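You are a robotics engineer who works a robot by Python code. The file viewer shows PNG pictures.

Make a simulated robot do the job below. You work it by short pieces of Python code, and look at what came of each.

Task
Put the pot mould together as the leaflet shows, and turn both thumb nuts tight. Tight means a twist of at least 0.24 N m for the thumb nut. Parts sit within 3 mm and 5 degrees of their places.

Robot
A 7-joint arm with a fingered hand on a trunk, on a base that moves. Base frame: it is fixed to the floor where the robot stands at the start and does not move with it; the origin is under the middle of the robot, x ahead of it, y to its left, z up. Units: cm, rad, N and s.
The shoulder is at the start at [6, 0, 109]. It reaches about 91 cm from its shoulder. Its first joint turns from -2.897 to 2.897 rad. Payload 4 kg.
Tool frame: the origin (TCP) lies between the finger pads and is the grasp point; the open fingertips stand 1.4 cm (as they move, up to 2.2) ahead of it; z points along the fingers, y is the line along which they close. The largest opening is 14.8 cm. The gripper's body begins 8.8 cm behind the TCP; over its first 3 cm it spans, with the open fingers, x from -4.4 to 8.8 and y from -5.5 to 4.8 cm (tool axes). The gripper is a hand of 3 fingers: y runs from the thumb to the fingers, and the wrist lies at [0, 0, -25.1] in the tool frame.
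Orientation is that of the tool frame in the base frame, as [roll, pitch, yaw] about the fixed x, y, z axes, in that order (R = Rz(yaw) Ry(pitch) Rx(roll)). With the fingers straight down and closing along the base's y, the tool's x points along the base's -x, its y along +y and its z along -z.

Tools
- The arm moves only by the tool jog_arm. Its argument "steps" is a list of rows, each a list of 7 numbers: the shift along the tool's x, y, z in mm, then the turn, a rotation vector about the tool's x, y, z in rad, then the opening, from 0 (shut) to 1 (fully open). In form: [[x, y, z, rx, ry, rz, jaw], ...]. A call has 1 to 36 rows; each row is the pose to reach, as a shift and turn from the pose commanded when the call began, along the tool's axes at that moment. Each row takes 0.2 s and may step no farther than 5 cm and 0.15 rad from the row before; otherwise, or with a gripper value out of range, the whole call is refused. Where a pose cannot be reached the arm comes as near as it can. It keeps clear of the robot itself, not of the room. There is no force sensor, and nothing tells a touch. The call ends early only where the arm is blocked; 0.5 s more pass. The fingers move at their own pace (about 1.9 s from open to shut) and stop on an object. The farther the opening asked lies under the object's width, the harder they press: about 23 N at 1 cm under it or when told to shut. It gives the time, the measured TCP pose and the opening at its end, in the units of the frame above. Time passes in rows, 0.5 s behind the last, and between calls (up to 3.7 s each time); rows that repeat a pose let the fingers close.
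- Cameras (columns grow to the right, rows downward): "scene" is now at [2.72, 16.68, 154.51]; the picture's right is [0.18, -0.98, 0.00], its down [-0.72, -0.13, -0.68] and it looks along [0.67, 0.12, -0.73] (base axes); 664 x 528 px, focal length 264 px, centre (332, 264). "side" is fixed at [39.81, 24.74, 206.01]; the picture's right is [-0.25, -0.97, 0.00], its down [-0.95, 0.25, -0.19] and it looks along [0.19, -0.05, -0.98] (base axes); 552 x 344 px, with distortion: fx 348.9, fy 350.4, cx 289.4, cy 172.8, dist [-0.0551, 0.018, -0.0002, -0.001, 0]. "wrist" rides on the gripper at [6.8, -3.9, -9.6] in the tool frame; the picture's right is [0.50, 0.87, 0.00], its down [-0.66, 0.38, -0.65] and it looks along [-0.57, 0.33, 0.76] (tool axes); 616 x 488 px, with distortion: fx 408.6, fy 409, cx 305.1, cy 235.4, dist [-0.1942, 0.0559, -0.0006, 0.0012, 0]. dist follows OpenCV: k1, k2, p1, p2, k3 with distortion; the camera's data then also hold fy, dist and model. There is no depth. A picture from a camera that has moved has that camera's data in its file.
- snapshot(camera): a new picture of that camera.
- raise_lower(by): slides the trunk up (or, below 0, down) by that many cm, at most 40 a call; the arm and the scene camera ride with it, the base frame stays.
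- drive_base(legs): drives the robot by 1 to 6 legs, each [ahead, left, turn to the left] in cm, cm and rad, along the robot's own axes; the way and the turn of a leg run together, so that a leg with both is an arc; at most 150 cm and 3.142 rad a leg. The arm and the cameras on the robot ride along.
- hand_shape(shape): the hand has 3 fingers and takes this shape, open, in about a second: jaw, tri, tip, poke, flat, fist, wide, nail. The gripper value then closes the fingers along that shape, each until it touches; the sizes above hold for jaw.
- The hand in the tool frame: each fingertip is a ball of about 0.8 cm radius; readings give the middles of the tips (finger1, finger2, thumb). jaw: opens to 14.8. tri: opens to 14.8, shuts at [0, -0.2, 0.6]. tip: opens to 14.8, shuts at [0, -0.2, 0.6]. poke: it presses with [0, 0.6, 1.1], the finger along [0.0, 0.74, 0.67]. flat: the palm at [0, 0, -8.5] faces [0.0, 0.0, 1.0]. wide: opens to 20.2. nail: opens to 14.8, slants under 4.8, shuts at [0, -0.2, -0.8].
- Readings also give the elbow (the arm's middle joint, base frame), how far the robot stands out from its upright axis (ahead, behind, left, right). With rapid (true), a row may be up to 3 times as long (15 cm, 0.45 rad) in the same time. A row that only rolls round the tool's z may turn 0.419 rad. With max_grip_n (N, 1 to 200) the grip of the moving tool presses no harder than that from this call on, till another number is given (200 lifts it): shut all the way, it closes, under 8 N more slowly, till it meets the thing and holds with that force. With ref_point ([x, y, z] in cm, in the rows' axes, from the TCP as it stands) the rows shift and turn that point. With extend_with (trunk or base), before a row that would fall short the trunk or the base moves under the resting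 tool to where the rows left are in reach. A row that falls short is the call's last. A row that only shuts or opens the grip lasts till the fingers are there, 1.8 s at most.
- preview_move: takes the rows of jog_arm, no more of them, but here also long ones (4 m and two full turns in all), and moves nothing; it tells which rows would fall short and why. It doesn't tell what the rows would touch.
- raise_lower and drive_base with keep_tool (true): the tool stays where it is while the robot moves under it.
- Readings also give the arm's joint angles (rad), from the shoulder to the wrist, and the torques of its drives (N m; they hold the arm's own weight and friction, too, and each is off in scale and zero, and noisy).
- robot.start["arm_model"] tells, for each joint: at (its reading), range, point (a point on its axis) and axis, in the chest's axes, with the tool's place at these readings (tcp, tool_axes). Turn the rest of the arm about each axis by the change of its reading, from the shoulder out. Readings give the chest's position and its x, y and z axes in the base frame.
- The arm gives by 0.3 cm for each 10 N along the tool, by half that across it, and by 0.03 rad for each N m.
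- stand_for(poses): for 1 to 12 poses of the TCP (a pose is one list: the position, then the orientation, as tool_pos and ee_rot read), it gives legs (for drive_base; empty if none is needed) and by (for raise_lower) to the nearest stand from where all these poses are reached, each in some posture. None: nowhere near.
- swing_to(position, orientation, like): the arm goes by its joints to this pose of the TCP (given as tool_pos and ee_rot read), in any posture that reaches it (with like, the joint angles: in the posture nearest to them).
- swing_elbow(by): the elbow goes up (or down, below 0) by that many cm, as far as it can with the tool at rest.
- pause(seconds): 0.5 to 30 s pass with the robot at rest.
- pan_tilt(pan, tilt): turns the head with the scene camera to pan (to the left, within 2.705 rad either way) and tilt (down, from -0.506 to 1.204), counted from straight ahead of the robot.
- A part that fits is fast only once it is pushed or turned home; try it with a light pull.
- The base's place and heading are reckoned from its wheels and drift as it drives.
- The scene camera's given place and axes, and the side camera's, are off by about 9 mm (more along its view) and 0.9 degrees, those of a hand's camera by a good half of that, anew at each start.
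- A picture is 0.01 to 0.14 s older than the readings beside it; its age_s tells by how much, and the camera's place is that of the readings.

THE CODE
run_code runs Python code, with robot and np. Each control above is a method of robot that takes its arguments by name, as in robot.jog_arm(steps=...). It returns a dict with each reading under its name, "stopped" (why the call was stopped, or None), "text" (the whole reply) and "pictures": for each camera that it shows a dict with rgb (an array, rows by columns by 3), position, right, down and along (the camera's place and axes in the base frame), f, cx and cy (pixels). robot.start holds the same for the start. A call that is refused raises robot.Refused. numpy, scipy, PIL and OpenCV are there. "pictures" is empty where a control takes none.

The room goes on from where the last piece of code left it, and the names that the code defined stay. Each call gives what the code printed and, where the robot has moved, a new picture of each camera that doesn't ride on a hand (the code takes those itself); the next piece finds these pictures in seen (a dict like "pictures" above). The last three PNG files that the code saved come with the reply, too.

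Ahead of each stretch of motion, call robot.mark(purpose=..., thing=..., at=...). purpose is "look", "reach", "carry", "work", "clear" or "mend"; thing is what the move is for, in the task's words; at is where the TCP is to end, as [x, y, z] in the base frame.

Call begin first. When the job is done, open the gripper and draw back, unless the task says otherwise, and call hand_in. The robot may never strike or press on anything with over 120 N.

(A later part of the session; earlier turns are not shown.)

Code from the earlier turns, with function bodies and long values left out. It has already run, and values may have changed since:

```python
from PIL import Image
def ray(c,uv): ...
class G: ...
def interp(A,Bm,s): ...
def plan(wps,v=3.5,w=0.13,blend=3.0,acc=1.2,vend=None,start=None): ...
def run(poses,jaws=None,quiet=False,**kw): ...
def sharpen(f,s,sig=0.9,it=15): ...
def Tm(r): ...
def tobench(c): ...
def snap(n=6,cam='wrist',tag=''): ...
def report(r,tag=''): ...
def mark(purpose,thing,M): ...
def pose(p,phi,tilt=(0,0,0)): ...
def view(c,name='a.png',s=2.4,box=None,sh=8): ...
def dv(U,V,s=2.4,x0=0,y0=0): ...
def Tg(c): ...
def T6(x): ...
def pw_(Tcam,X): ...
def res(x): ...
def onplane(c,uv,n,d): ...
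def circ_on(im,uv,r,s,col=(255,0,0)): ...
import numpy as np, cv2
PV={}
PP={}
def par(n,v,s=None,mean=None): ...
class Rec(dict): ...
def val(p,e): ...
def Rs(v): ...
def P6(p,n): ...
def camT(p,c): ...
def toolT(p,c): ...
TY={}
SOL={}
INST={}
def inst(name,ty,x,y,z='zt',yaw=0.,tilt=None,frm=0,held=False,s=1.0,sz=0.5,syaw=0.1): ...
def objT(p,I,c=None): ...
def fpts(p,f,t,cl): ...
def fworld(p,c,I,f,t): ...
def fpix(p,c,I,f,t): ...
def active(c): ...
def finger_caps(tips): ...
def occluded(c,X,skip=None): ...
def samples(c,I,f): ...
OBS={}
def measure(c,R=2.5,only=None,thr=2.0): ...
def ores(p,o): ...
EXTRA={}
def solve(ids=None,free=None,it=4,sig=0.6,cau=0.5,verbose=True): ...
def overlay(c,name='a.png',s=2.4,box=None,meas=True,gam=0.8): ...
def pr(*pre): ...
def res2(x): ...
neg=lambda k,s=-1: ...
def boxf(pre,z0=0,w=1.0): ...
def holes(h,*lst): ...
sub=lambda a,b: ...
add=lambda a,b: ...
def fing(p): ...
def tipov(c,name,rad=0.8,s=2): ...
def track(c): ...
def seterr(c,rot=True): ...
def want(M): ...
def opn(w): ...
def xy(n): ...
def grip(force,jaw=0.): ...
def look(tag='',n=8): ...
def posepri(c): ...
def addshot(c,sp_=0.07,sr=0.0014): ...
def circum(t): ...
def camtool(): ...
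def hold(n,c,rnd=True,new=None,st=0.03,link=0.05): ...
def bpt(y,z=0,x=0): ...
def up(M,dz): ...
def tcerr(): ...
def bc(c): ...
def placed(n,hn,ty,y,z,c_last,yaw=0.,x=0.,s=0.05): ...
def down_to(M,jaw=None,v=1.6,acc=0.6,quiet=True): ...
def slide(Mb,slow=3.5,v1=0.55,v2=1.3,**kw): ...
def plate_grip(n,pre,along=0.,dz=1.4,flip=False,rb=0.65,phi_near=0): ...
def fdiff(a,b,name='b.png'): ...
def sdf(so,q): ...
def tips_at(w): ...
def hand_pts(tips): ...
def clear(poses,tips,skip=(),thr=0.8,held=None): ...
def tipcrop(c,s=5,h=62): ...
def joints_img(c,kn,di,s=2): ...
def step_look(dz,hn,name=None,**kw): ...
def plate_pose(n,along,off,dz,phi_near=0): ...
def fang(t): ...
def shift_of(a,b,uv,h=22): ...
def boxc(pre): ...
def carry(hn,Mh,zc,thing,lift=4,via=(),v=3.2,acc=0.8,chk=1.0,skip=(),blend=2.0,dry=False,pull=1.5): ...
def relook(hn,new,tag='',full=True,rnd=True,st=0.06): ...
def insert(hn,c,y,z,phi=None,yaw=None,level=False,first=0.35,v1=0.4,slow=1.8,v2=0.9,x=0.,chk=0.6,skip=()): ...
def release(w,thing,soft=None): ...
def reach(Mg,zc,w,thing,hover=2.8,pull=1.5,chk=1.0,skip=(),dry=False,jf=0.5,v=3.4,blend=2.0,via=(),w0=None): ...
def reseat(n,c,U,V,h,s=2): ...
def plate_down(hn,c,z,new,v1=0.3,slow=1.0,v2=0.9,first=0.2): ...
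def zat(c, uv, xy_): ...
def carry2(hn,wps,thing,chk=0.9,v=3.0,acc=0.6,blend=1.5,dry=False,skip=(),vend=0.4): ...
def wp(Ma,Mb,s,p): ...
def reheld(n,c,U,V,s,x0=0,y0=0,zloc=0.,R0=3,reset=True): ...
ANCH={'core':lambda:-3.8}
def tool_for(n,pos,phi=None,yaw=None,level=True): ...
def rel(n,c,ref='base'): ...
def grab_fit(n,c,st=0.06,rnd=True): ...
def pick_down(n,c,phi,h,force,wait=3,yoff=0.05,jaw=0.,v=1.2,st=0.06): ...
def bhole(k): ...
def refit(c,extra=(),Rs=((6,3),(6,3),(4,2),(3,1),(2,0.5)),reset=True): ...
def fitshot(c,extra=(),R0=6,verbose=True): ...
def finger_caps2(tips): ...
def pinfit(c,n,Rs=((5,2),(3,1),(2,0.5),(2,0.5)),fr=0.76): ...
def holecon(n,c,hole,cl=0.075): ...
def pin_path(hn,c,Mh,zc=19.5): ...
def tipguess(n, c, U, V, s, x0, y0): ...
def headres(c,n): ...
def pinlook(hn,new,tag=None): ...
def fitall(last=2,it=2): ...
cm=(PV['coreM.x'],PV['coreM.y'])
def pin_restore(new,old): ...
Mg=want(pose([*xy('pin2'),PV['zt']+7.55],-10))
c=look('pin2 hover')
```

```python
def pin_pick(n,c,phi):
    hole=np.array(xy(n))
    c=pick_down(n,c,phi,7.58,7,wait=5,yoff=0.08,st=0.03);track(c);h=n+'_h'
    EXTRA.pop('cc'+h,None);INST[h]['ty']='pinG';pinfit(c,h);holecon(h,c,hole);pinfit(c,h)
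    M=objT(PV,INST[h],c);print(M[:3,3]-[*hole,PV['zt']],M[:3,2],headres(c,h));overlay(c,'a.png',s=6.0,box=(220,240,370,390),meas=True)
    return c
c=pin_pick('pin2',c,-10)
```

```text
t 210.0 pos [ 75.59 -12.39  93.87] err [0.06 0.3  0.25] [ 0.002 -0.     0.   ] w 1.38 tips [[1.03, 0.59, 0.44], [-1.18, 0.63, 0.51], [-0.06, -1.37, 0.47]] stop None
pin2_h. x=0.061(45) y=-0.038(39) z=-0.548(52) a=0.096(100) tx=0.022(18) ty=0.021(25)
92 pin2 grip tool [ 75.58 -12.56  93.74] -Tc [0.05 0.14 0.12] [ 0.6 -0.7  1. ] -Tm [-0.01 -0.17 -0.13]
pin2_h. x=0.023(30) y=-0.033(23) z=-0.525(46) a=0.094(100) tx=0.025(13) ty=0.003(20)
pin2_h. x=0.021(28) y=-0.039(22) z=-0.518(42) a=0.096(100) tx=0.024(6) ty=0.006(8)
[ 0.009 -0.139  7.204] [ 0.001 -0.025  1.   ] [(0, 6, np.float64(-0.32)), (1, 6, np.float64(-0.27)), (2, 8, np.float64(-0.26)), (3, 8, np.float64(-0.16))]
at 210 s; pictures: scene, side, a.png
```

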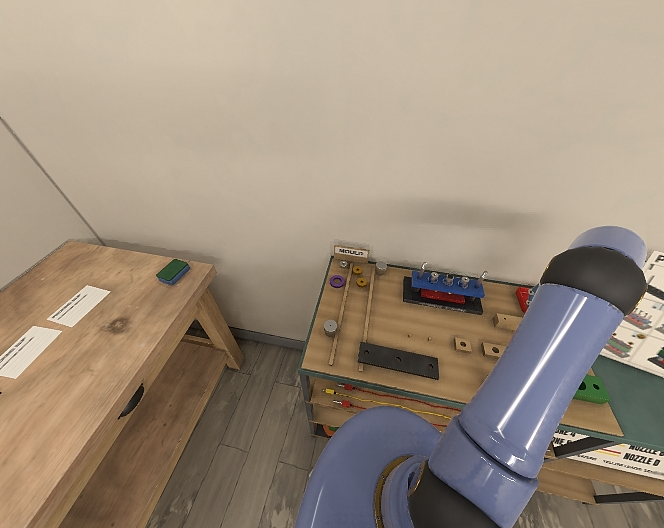

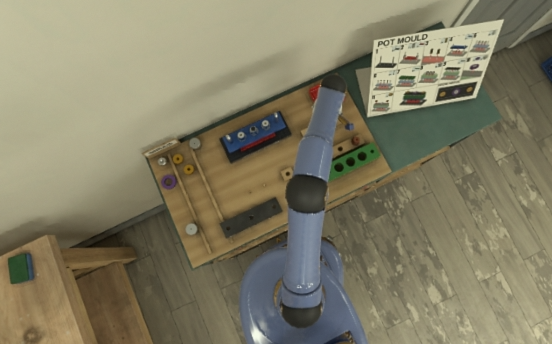

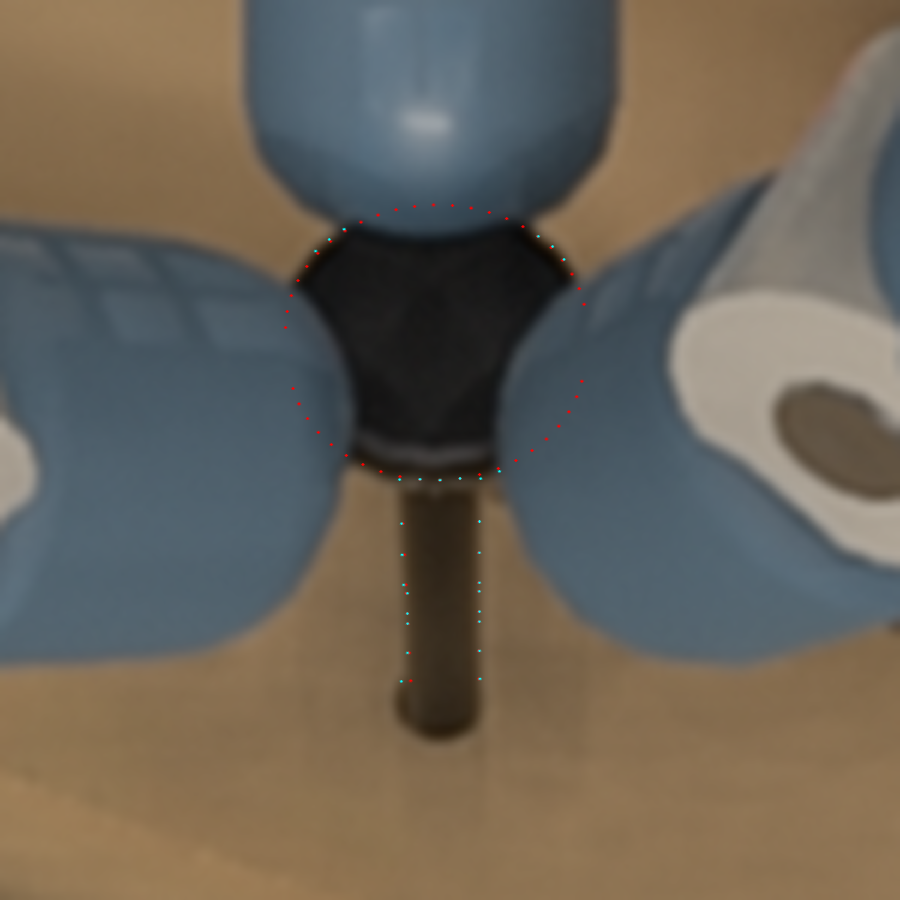

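```python
def pin_carry(h,c,core,phi,dry=False):
    tcerr();cm=(PV[core+'.x'],PV[core+'.y'])
    Mh=want(tool_for(h,bpt(cm[1],9.58+0.9+7.15,cm[0]),phi=phi,level=True))
    ax=objT(PV,INST[h],c)[:3,2];M0=G.Tc.copy();M0[:3,3]+=ax*7.0
    M1=interp(G.Tc,Mh,0.2);M1[2,3]=PV['zt']+19.5;M2=interp(G.Tc,Mh,0.94);M2[:3,:3]=Mh[:3,:3];M2[2,3]=PV['zt']+21
    carry2(h,[M0,M1,M2,up(Mh,1.2),Mh],'ejector pin',dry=dry,acc=0.5,chk=0.9)
pin_carry('pin2_h',c,'coreL',-8,dry=True)
```

```text
clear {'HELD-rack': '-0.08@0%'}
at 210 s; pictures: none, as the robot has not moved
```

```python
pin_carry('pin2_h',c,'coreL',-8)
INST['pin2_h']['ty']='pinH';_o=INST['pin2_h'];c=pinlook('pin2_h','pin2_h2');_o['ty']='pinG';print(PV['coreL.x'],PV['coreL.y'],headres(c,'pin2_h2'))
overlay(c,'a.png',s=5.0,box=(190,240,400,460),meas=True);view(c,'b.png',5.0,box=(190,240,400,460))
```

```text
clear {'HELD-rack': '-0.08@0%'}
 t 214.1 pos [ 82.92  15.02 104.28] err [0.03 0.12 0.16] [ 0.003  0.004 -0.002] w 0.0 tips [[0.63, 0.32, 0.69], [-0.55, 0.26, 0.61], [-0.01, -0.67, 0.6]] stop None
pin2_h2. x=0.028(258) y=-0.139(186) z=-0.519(40) a=0.096(100) tx=0.033(27) ty=0.014(37)
93 pin2_h2 tool [ 82.98  14.98 104.31] -Tc [0.09 0.09 0.19] [ 2.4  1.2 -1.9] -Tm [ 0.06 -0.04  0.03]
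pin2_h2 in base [-0.005  4.404 17.78 ] anchor [-0.063  4.494 10.631] rot [0.013 0.008] yaw -0.0316
-0.047628221856636906 4.469933463861324 [(2, 5, np.float64(-0.3)), (4, 5, np.float64(0.32))]
at 214 s; pictures: scene, side, a.png, b.png
```

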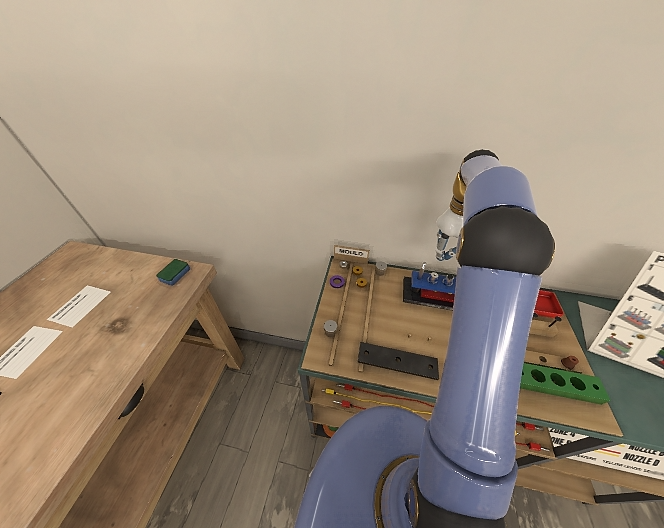

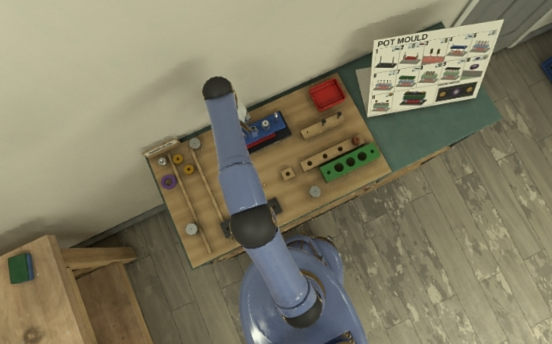

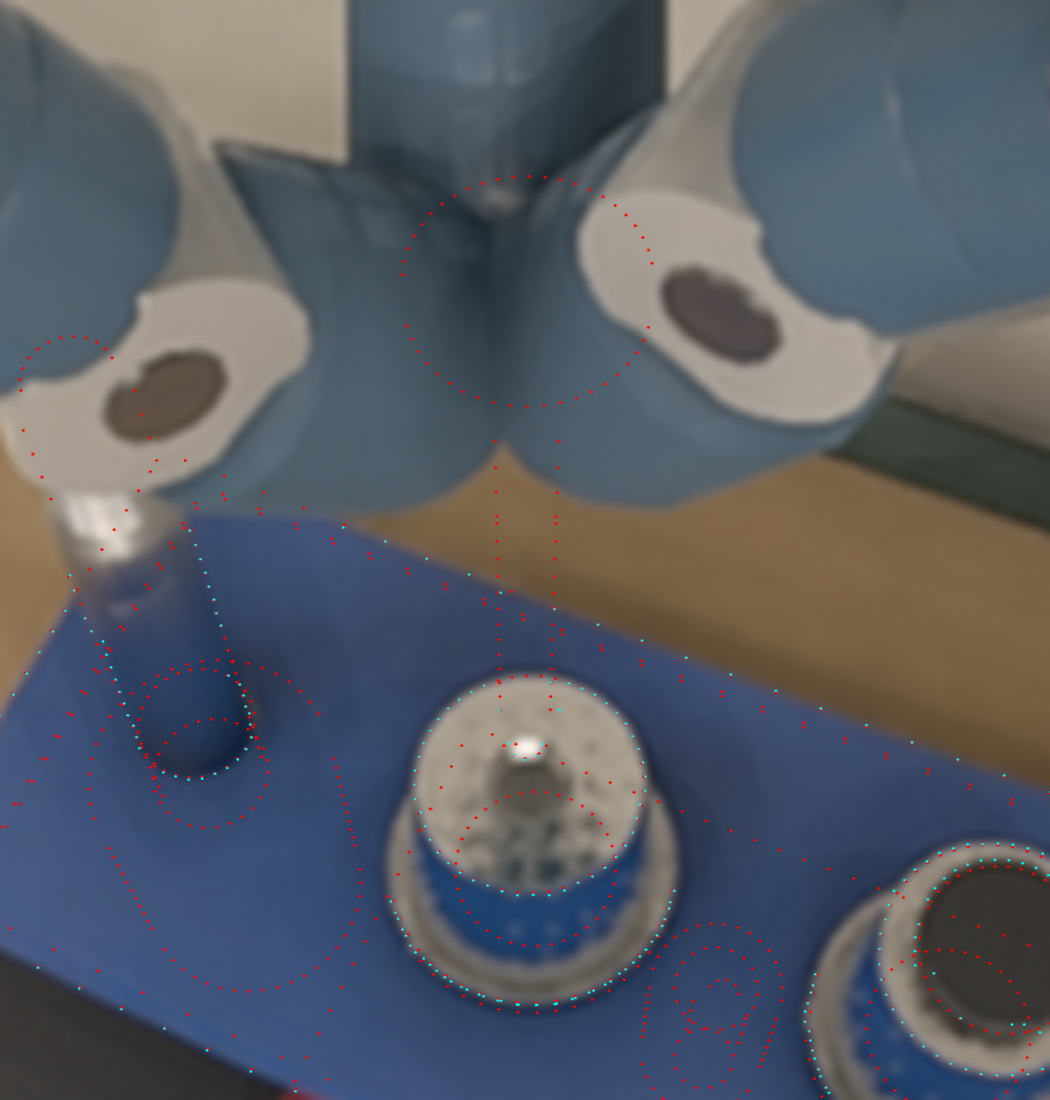

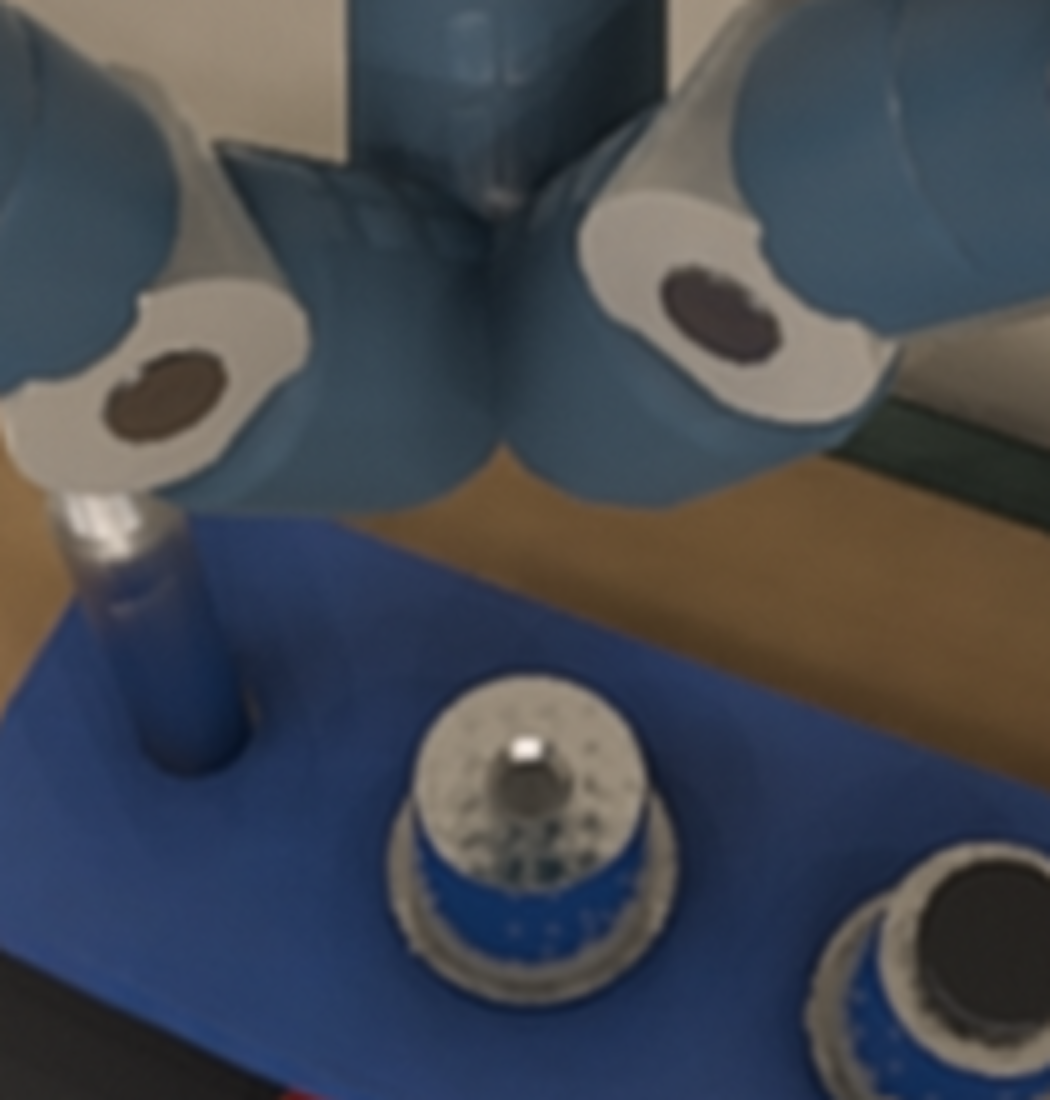

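```python
cs=snap(8,'scene');cd=snap(8,'side')
view(cs,'a.png',5.0,box=(390,250,630,420));view(cd,'b.png',6.0,box=(200,60,400,220));view(c,'c.png',2.0)
```

```text
at 214 s; pictures: a.png, b.png, c.png
```

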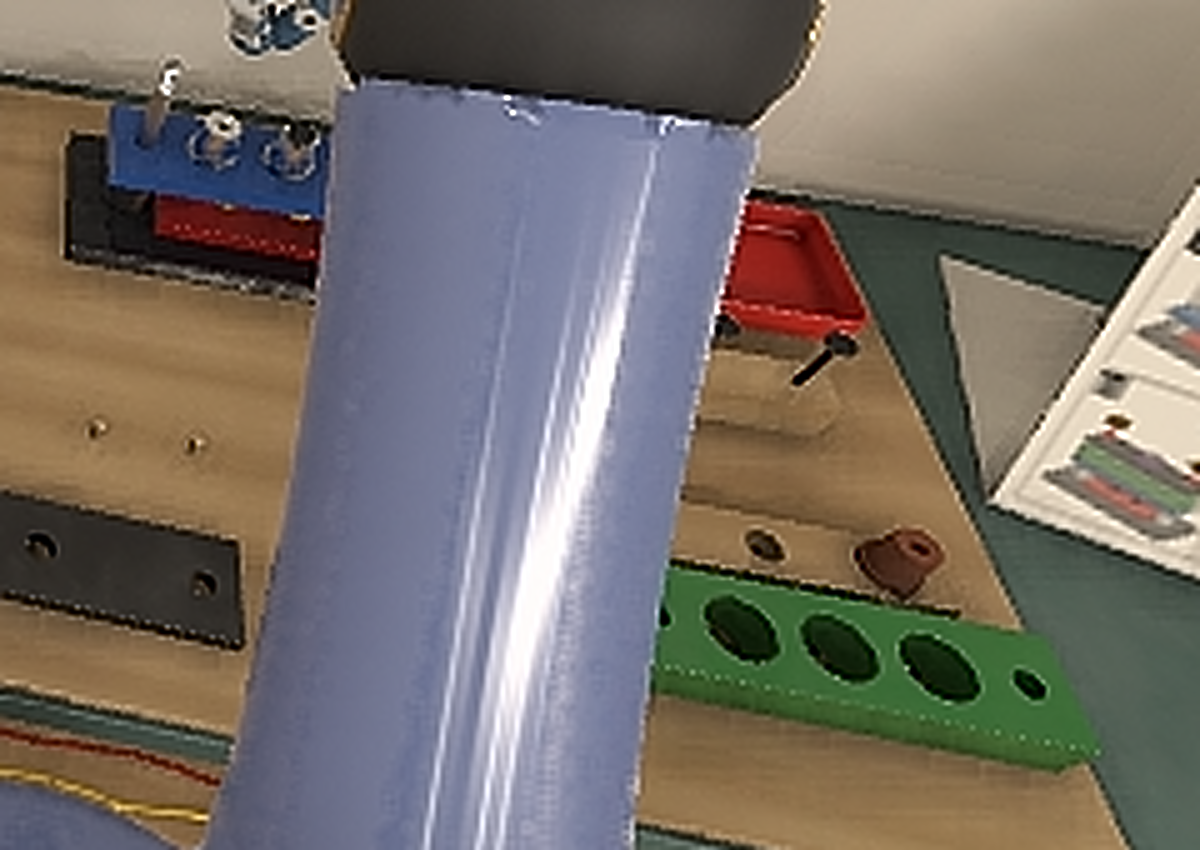

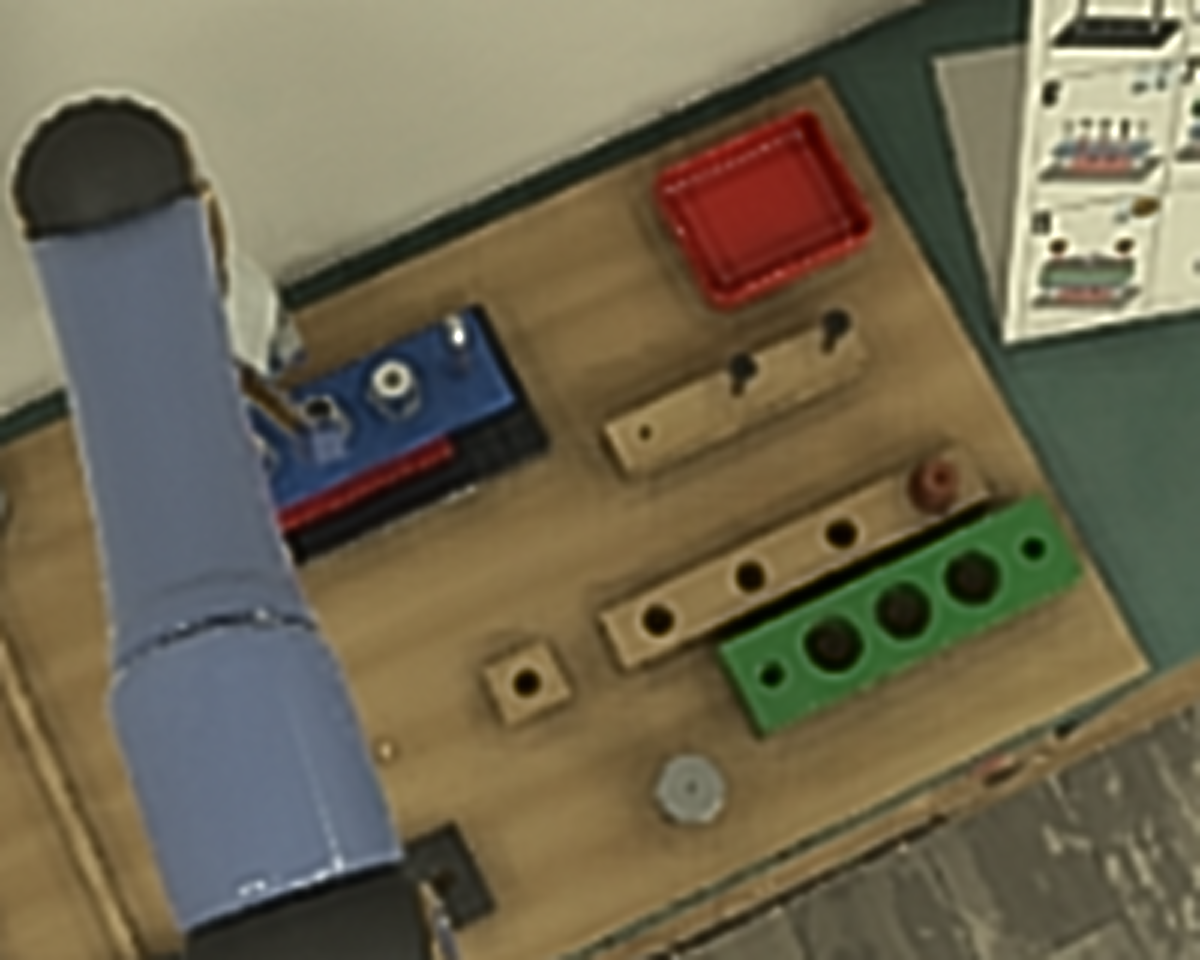

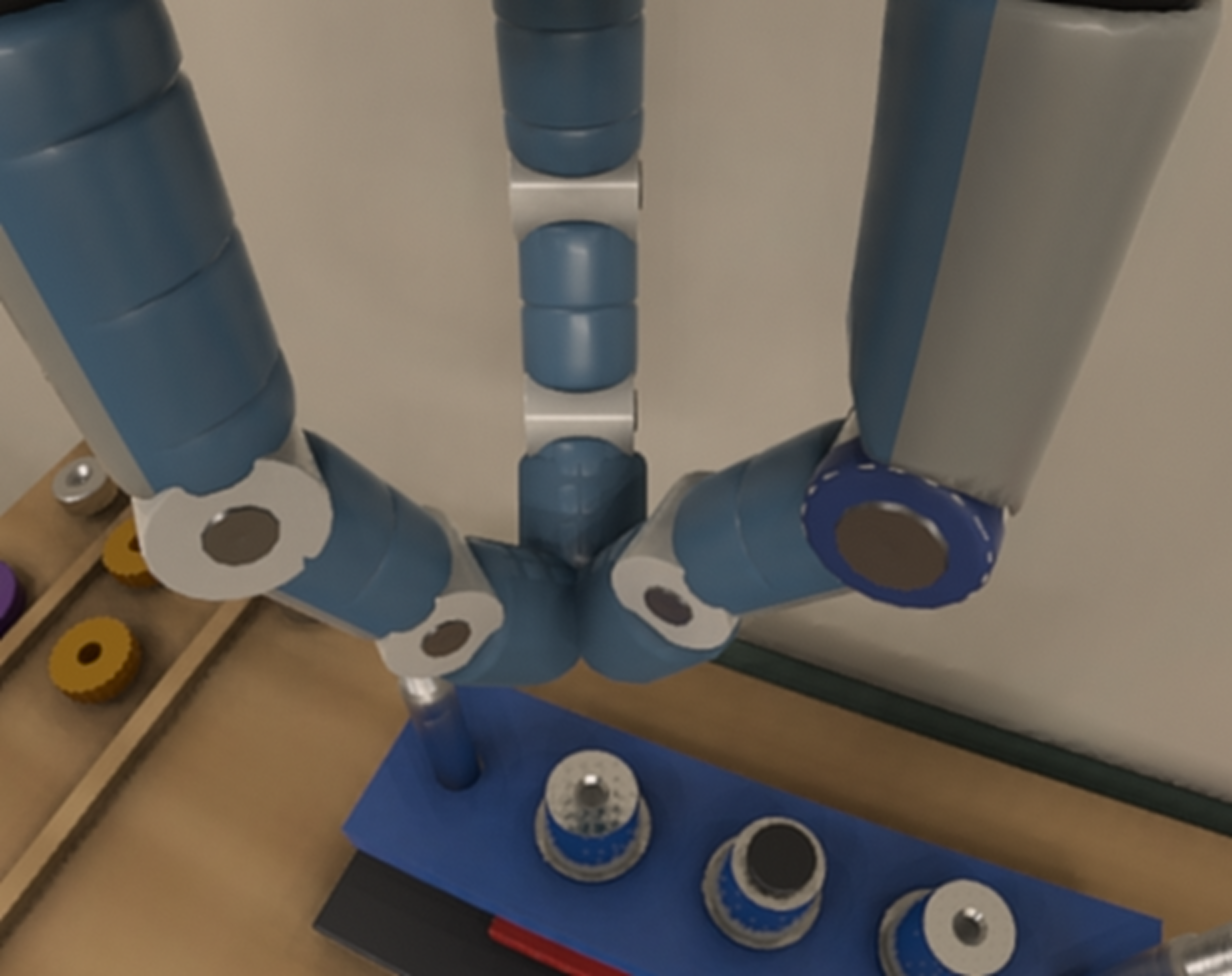

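```python
def unhold(hs,n_new,ty,like,c_from):
    for h in hs:
        INST[h]['to']=INST[h]['frm']-1
        for k in list(EXTRA):
            if k.endswith(h): EXTRA.pop(k)
        for i in OBS: OBS[i]=[o for o in OBS[i] if o['I']['name']!=h]
    I=inst(n_new,ty,PV[like+'.x'],PV[like+'.y'],z=INST[like]['z'],tilt=(0,0,0.03),frm=c_from,s=0.15);return I
hole2=np.array(xy('pin2'))
unhold(['pin2_h','pin2_h2'],'pin2b','pin','pin2',c['id'])
tcerr();Mg=want(pose([*xy('pin2b'),PV['zt']+7.33],-10))
M1=interp(G.Tc,Mg,0.75);M1[2,3]=PV['zt']+17.5;M2=up(Mg,6);
wps=[M1,M2,up(Mg,2.5)];poses,pg=plan(wps,v=3.4,acc=0.9,vend=0.6,blend=2.5)
clear(poses,tips_at(2.7),thr=1.0)
mark('mend','ejector pin',Mg);run(poses,[opn(2.7)]*len(poses))
c=look('pin2b hover');fitshot(c,['pin2b']);pr('pin2b.');track(c);overlay(c,'a.png',s=4.0,box=(170,220,470,460),meas=True)
```

```text
clear {}
 t 217.3 pos [ 75.48 -12.4   95.82] err [-0.07  0.12  0.02] [-0.002  0.001  0.002] w 2.64 tips [[1.91, 1.0, 0.59], [-1.9, 1.07, 0.55], [0.03, -2.09, 0.61]] stop None
pin2b. x=75.550(13) y=-12.418(13) a=-0.106(70) tx=-0.000(11) ty=-0.012(23)
96 pin2b hover tool [ 75.51 -12.32  95.93] -Tc [-0.03  0.2   0.13] [-0.6 -0.6  1.7] -Tm [0.03 0.08 0.11]
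at 217 s; pictures: scene, side, a.png
```

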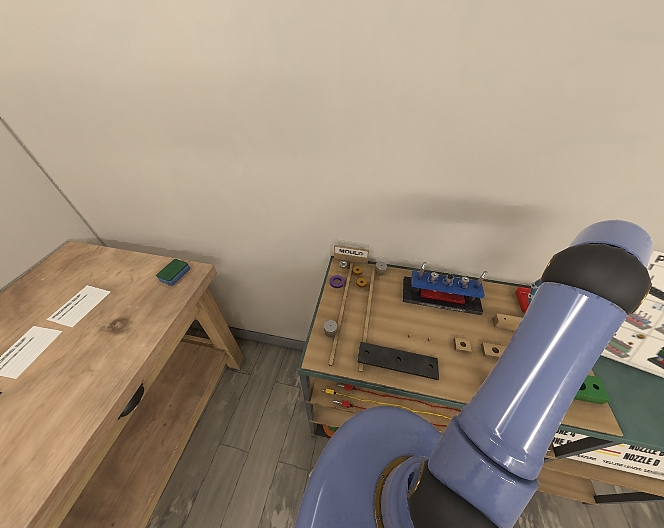

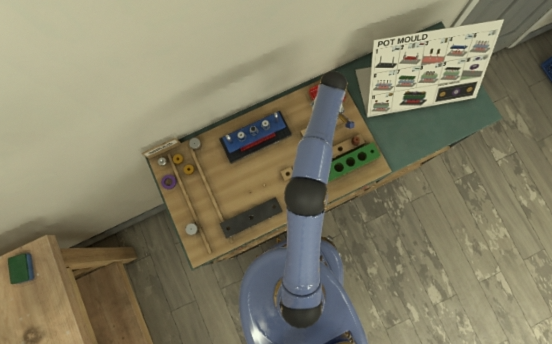

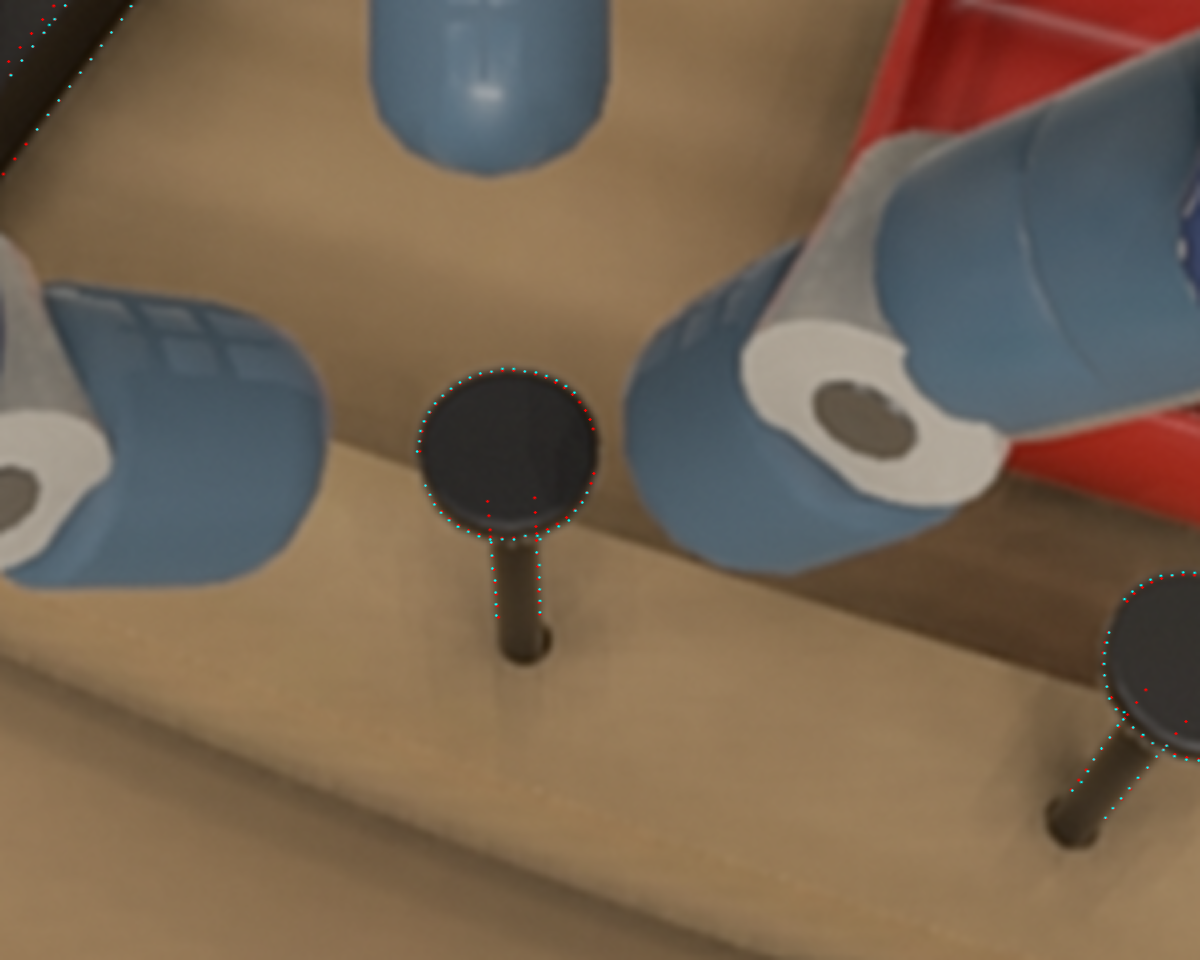

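```python
def pin_pick(n,c,phi,hole,h=7.38):
    c=pick_down(n,c,phi,h,7,wait=5,yoff=0.04,st=0.03);track(c);h=n+'_h'
    EXTRA.pop('cc'+h,None);INST[h]['ty']='pinG';pinfit(c,h);holecon(h,c,hole);pinfit(c,h)
    M=objT(PV,INST[h],c);print(M[:3,3]-[*hole,PV['zt']],M[:3,2],headres(c,h));overlay(c,'a.png',s=6.0,box=(220,240,370,390),meas=True)
    return c
c=pin_pick('pin2b',c,-10,hole2)
```

```text
t 220.0 pos [ 75.57 -12.31  93.22] err [-0.    0.35 -0.05] [-0.003 -0.001  0.   ] w 1.18 tips [[0.77, 0.38, 0.3], [-0.74, 0.36, 0.28], [0.04, -1.0, 0.41]] stop None
pin2b_h. x=-0.024(48) y=-0.106(47) z=-0.127(52) a=0.068(100) tx=0.012(20) ty=-0.004(26)
97 pin2b grip tool [ 75.59 -12.45  93.32] -Tc [0.01 0.21 0.05] [-2.3 -1.2  0.4] -Tm [ 0.02 -0.15  0.1 ]
pin2b_h. x=0.113(207) y=0.033(162) z=-0.127(50) a=0.068(100) tx=0.005(21) ty=-0.010(26)
pin2b_h. x=0.109(258) y=-0.034(174) z=-0.128(50) a=0.068(100) tx=0.008(42) ty=0.018(62)
[ 0.098 -0.04   7.173] [ 0.015 -0.009  1.   ] [(2, 8, np.float64(0.05)), (3, 5, np.float64(0.39))]
at 220 s; pictures: scene, side, a.png
```

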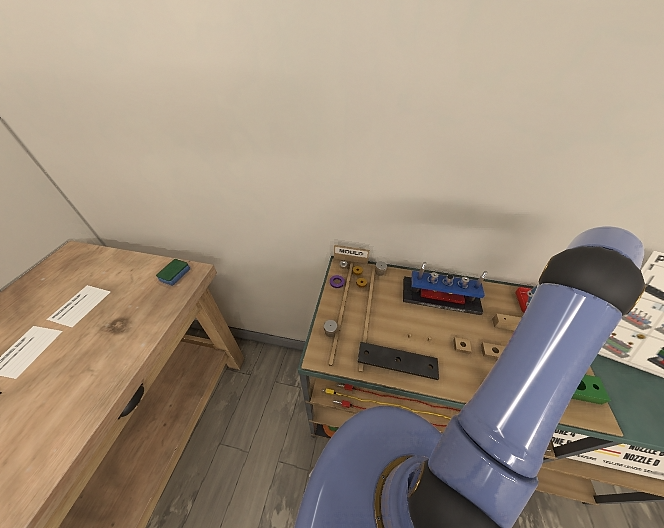

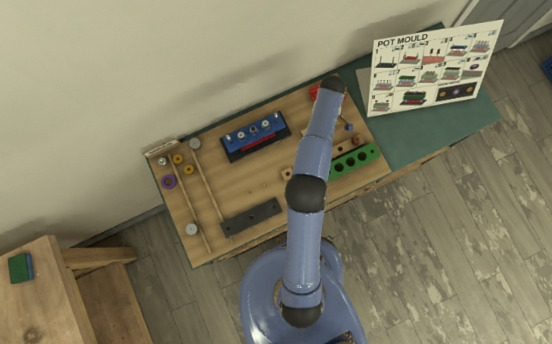

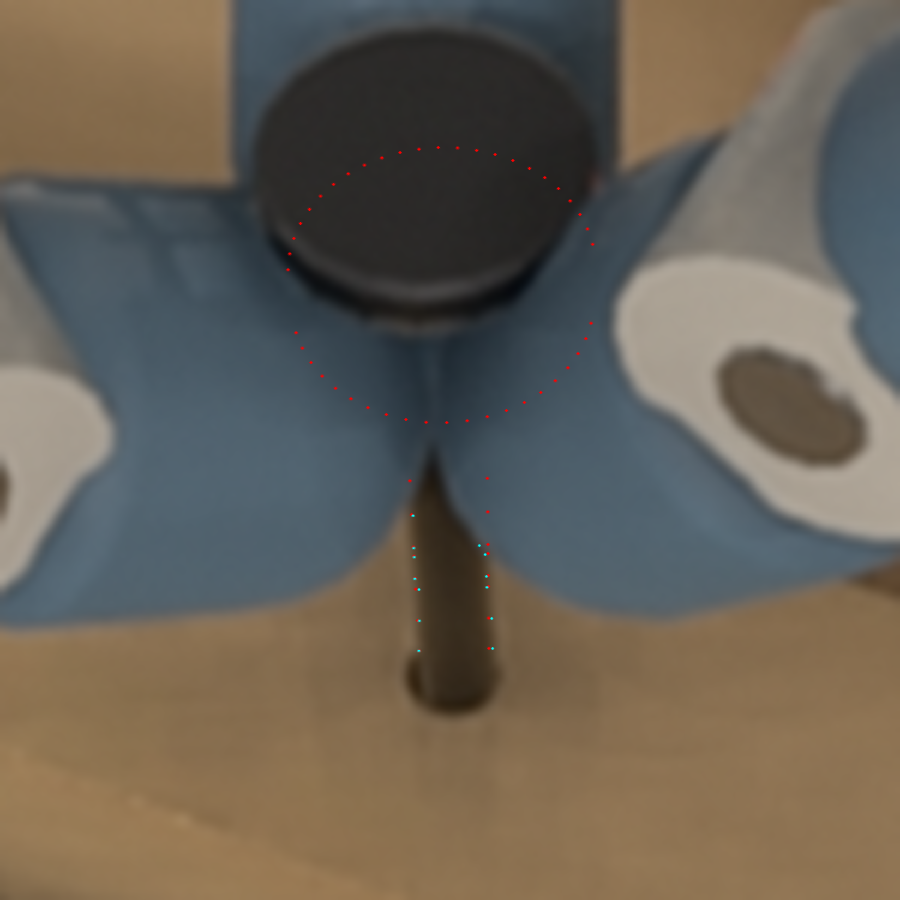

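```python
h='pin2b_h'
for k in('lk'+h,'hc'+h): EXTRA.pop(k,None)
TY['pinC']=[('c',0,0,-0.02,'pn_r','back',0.8),('c',0,0,lambda p:-p['pn_t']+0.02,'pn_r','front',0.5),('s',0,0,-4.9,-3.3,'pn_rs','pn_rs',1.0)];SOL['pinC']=SOL['pin'];ANCH['pinC']=ANCH['pinH']
INST[h]['ty']='pinC'
cc_,rr_=circum(c['r']['fingertips']);print(cc_,rr_)
p,v=ray(camtool(),dv(425,160,6.0,220,240))
for zz in(0.4,0.6,0.8,1.0):
    X=p+v*(-zz-p[2])/v[2];print(zz,-X[0],X[1])
X=p+v*(-0.7-p[2])/v[2]
for k,vv in(('.x',-X[0]),('.y',X[1]),('.z',0.7),('.tx',0),('.ty',0)): PV[h+k]=vv;PP[h+k]=(vv,0.5 if 't' not in k else 0.05)
pinfit(c,h);print(headres(c,h));overlay(c,'a.png',s=6.0,box=(220,230,370,390),meas=True)
M=objT(PV,INST[h],c);print(M[:3,3]-[*hole2,PV['zt']],M[:3,2],(M@[0,0,-5,1])[:3]-[*hole2,PV['zt']])
```

```text
[ 0.021 -0.107] 0.8931574115301378
0.4 0.2650250185116665 0.13151252820074788
0.6 0.12988954385710372 0.03905277649448902
0.8 -0.005245930797459053 -0.053406975211770735
1.0 -0.14038140545202182 -0.14586672691802915
pin2b_h. x=-0.092(71) y=-0.084(57) z=0.980(112) a=0.069(100) tx=-0.001(15) ty=-0.010(23)
[(0, 24, np.float64(-0.18)), (1, 9, np.float64(-0.01)), (2, 7, np.float64(0.13))]
[-0.11  -0.052  8.281] [-0.011  0.005  1.   ] [-0.056 -0.074  3.282]
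at 220 s; pictures: a.png
```

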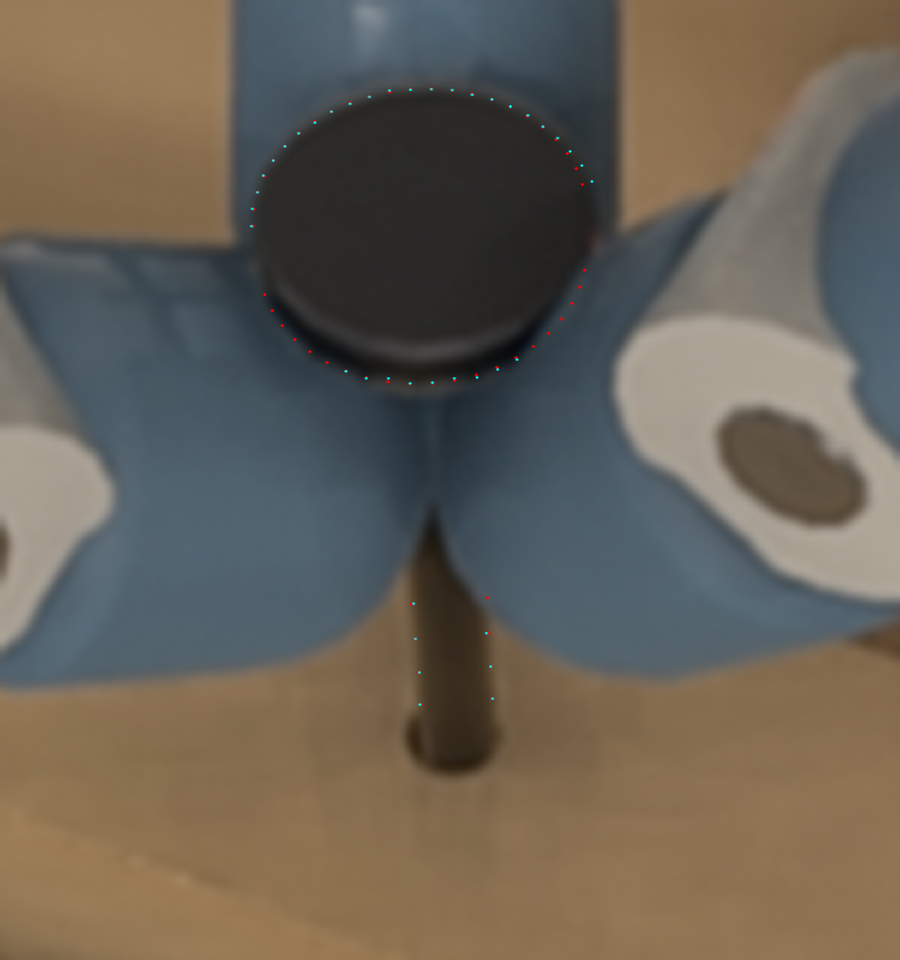

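```python
def ccon(h,c):
    cc,_=circum(c['r']['fingertips']);zz=-np.mean(np.array(c['r']['fingertips'])[:,2]);J=INST[h]
    def f(p):
        M=objT(p,J);q=M[:3,3]+M[:3,2]*(zz-M[2,3]);return (q[:2]-[-cc[0],cc[1]])/0.06
    EXTRA['cc'+h]=f
ccon(h,c);EXTRA['hc'+h]=lambda p,h=h,c=c:((objT(p,INST[h],c)@[0,0,-5.2,1])[:2]-hole2)/0.05
pinfit(c,h)
pin_carry(h,c,'coreL',-8)
TY['pinCH']=TY['pinC'][:2]+[('s',0,0,lambda p:-p['pn_L']+0.1,-3.4,'pn_rs','pn_rs',1.0),TY['pinH'][-1]];SOL['pinCH']=SOL['pin'];ANCH['pinCH']=ANCH['pinH']
INST[h]['ty']='pinCH';c=pinlook(h,'pin2b_h2');INST[h]['ty']='pinC';print(PV['coreL.x'],PV['coreL.y'],headres(c,'pin2b_h2'))
overlay(c,'a.png',s=5.0,box=(190,220,400,440),meas=True);view(c,'b.png',5.0,box=(190,220,400,440))
```

```text
pin2b_h. x=-0.073(35) y=-0.072(28) z=0.951(49) a=0.069(100) tx=0.006(7) ty=-0.018(9)
clear {}
 t 224.5 pos [ 83.06  14.99 102.69] err [0.09 0.09 0.04] [ 0.005 -0.003  0.   ] w 1.13 tips [[0.77, 0.38, 0.3], [-0.53, 0.4, 0.31], [0.04, -1.0, 0.41]] stop None
pin2b_h2. x=-0.087(27) y=-0.053(21) z=0.951(35) a=0.069(100) tx=-0.041(4) ty=-0.008(5)
98 pin2b_h2 tool [ 83.03  14.99 102.76] -Tc [0.06 0.09 0.12] [ 3.8 -2.8 -0.2] -Tm [-0.03  0.    0.07]
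pin2b_h2 in base [-0.046  4.526 17.7  ] anchor [-0.14   4.235 10.556] rot [-0.041  0.013] yaw -0.0568
-0.047628221856636906 4.469933463861324 [(0, 16, np.float64(-0.21)), (1, 9, np.float64(0.06)), (2, 20, np.float64(0.47)), (3, 5, np.float64(0.13))]
at 224 s; pictures: scene, side, a.png, b.png
```

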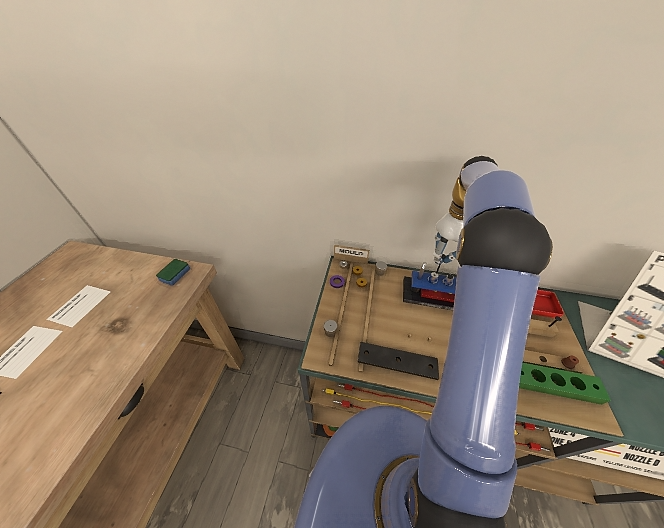

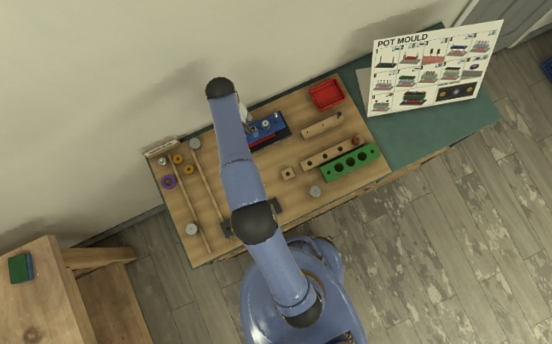

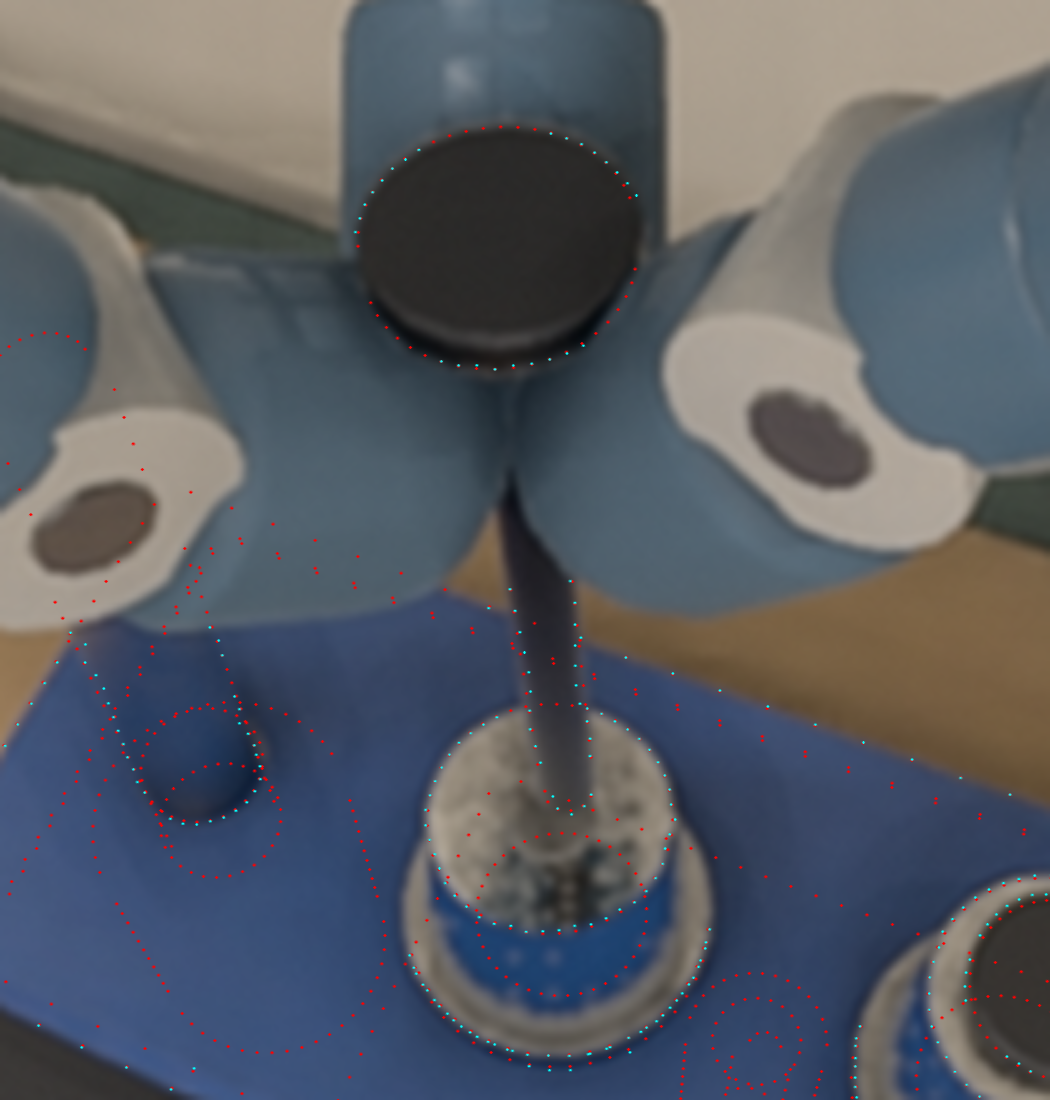

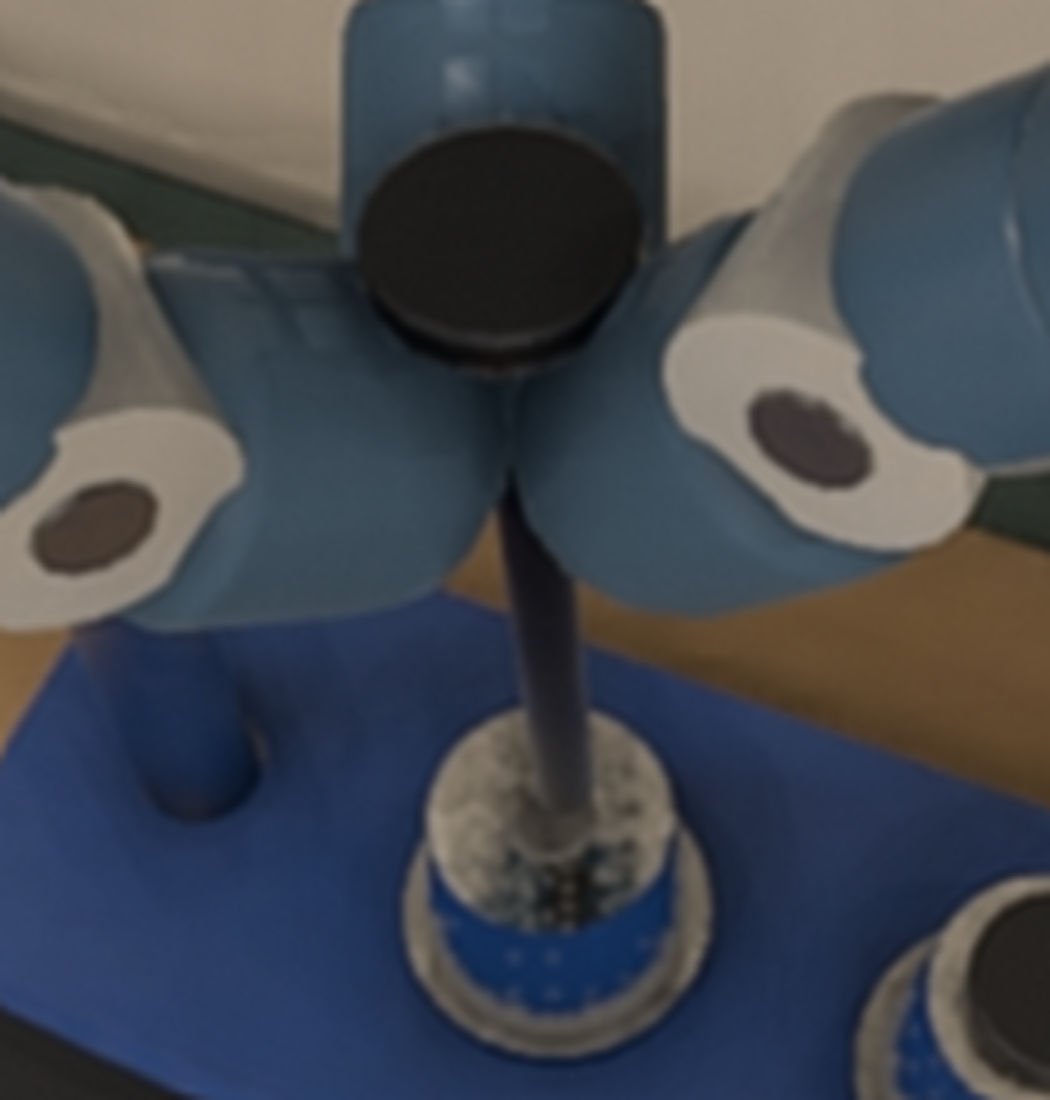

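```python
cz=snap(24)
def zoom(c,box,s=14,name='a.png',pts=None,lo=None,hi=None):
    F=np.rot90(c['f32'],2)[box[1]:box[3],box[0]:box[2]].copy()
    lo=np.percentile(F,1) if lo is None else lo;hi=np.percentile(F,99) if hi is None else hi
    F=np.clip((F-lo)/(hi-lo),0,1)*255;im=cv2.resize(F,None,fx=s,fy=s,interpolation=cv2.INTER_CUBIC).clip(0,255).astype(np.uint8)
    if pts is not None:
        for u in pts: cv2.circle(im,(int(((615-u[0]-box[0]+.5)*s-.5)*16),int(((487-u[1]-box[1]+.5)*s-.5)*16)),24,(255,0,0),-1,cv2.LINE_AA,4)
    Image.fromarray(im).save(name)
I=INST['pin2b_h2'];f=TY['pinCH'][-1]
zoom(cz,(275,350,330,410),16,'a.png');zoom(cz,(275,350,330,410),16,'b.png',pts=fpix(PV,c,I,f,np.linspace(0,6.28,16)))
```

```text
at 224 s; pictures: a.png, b.png
```

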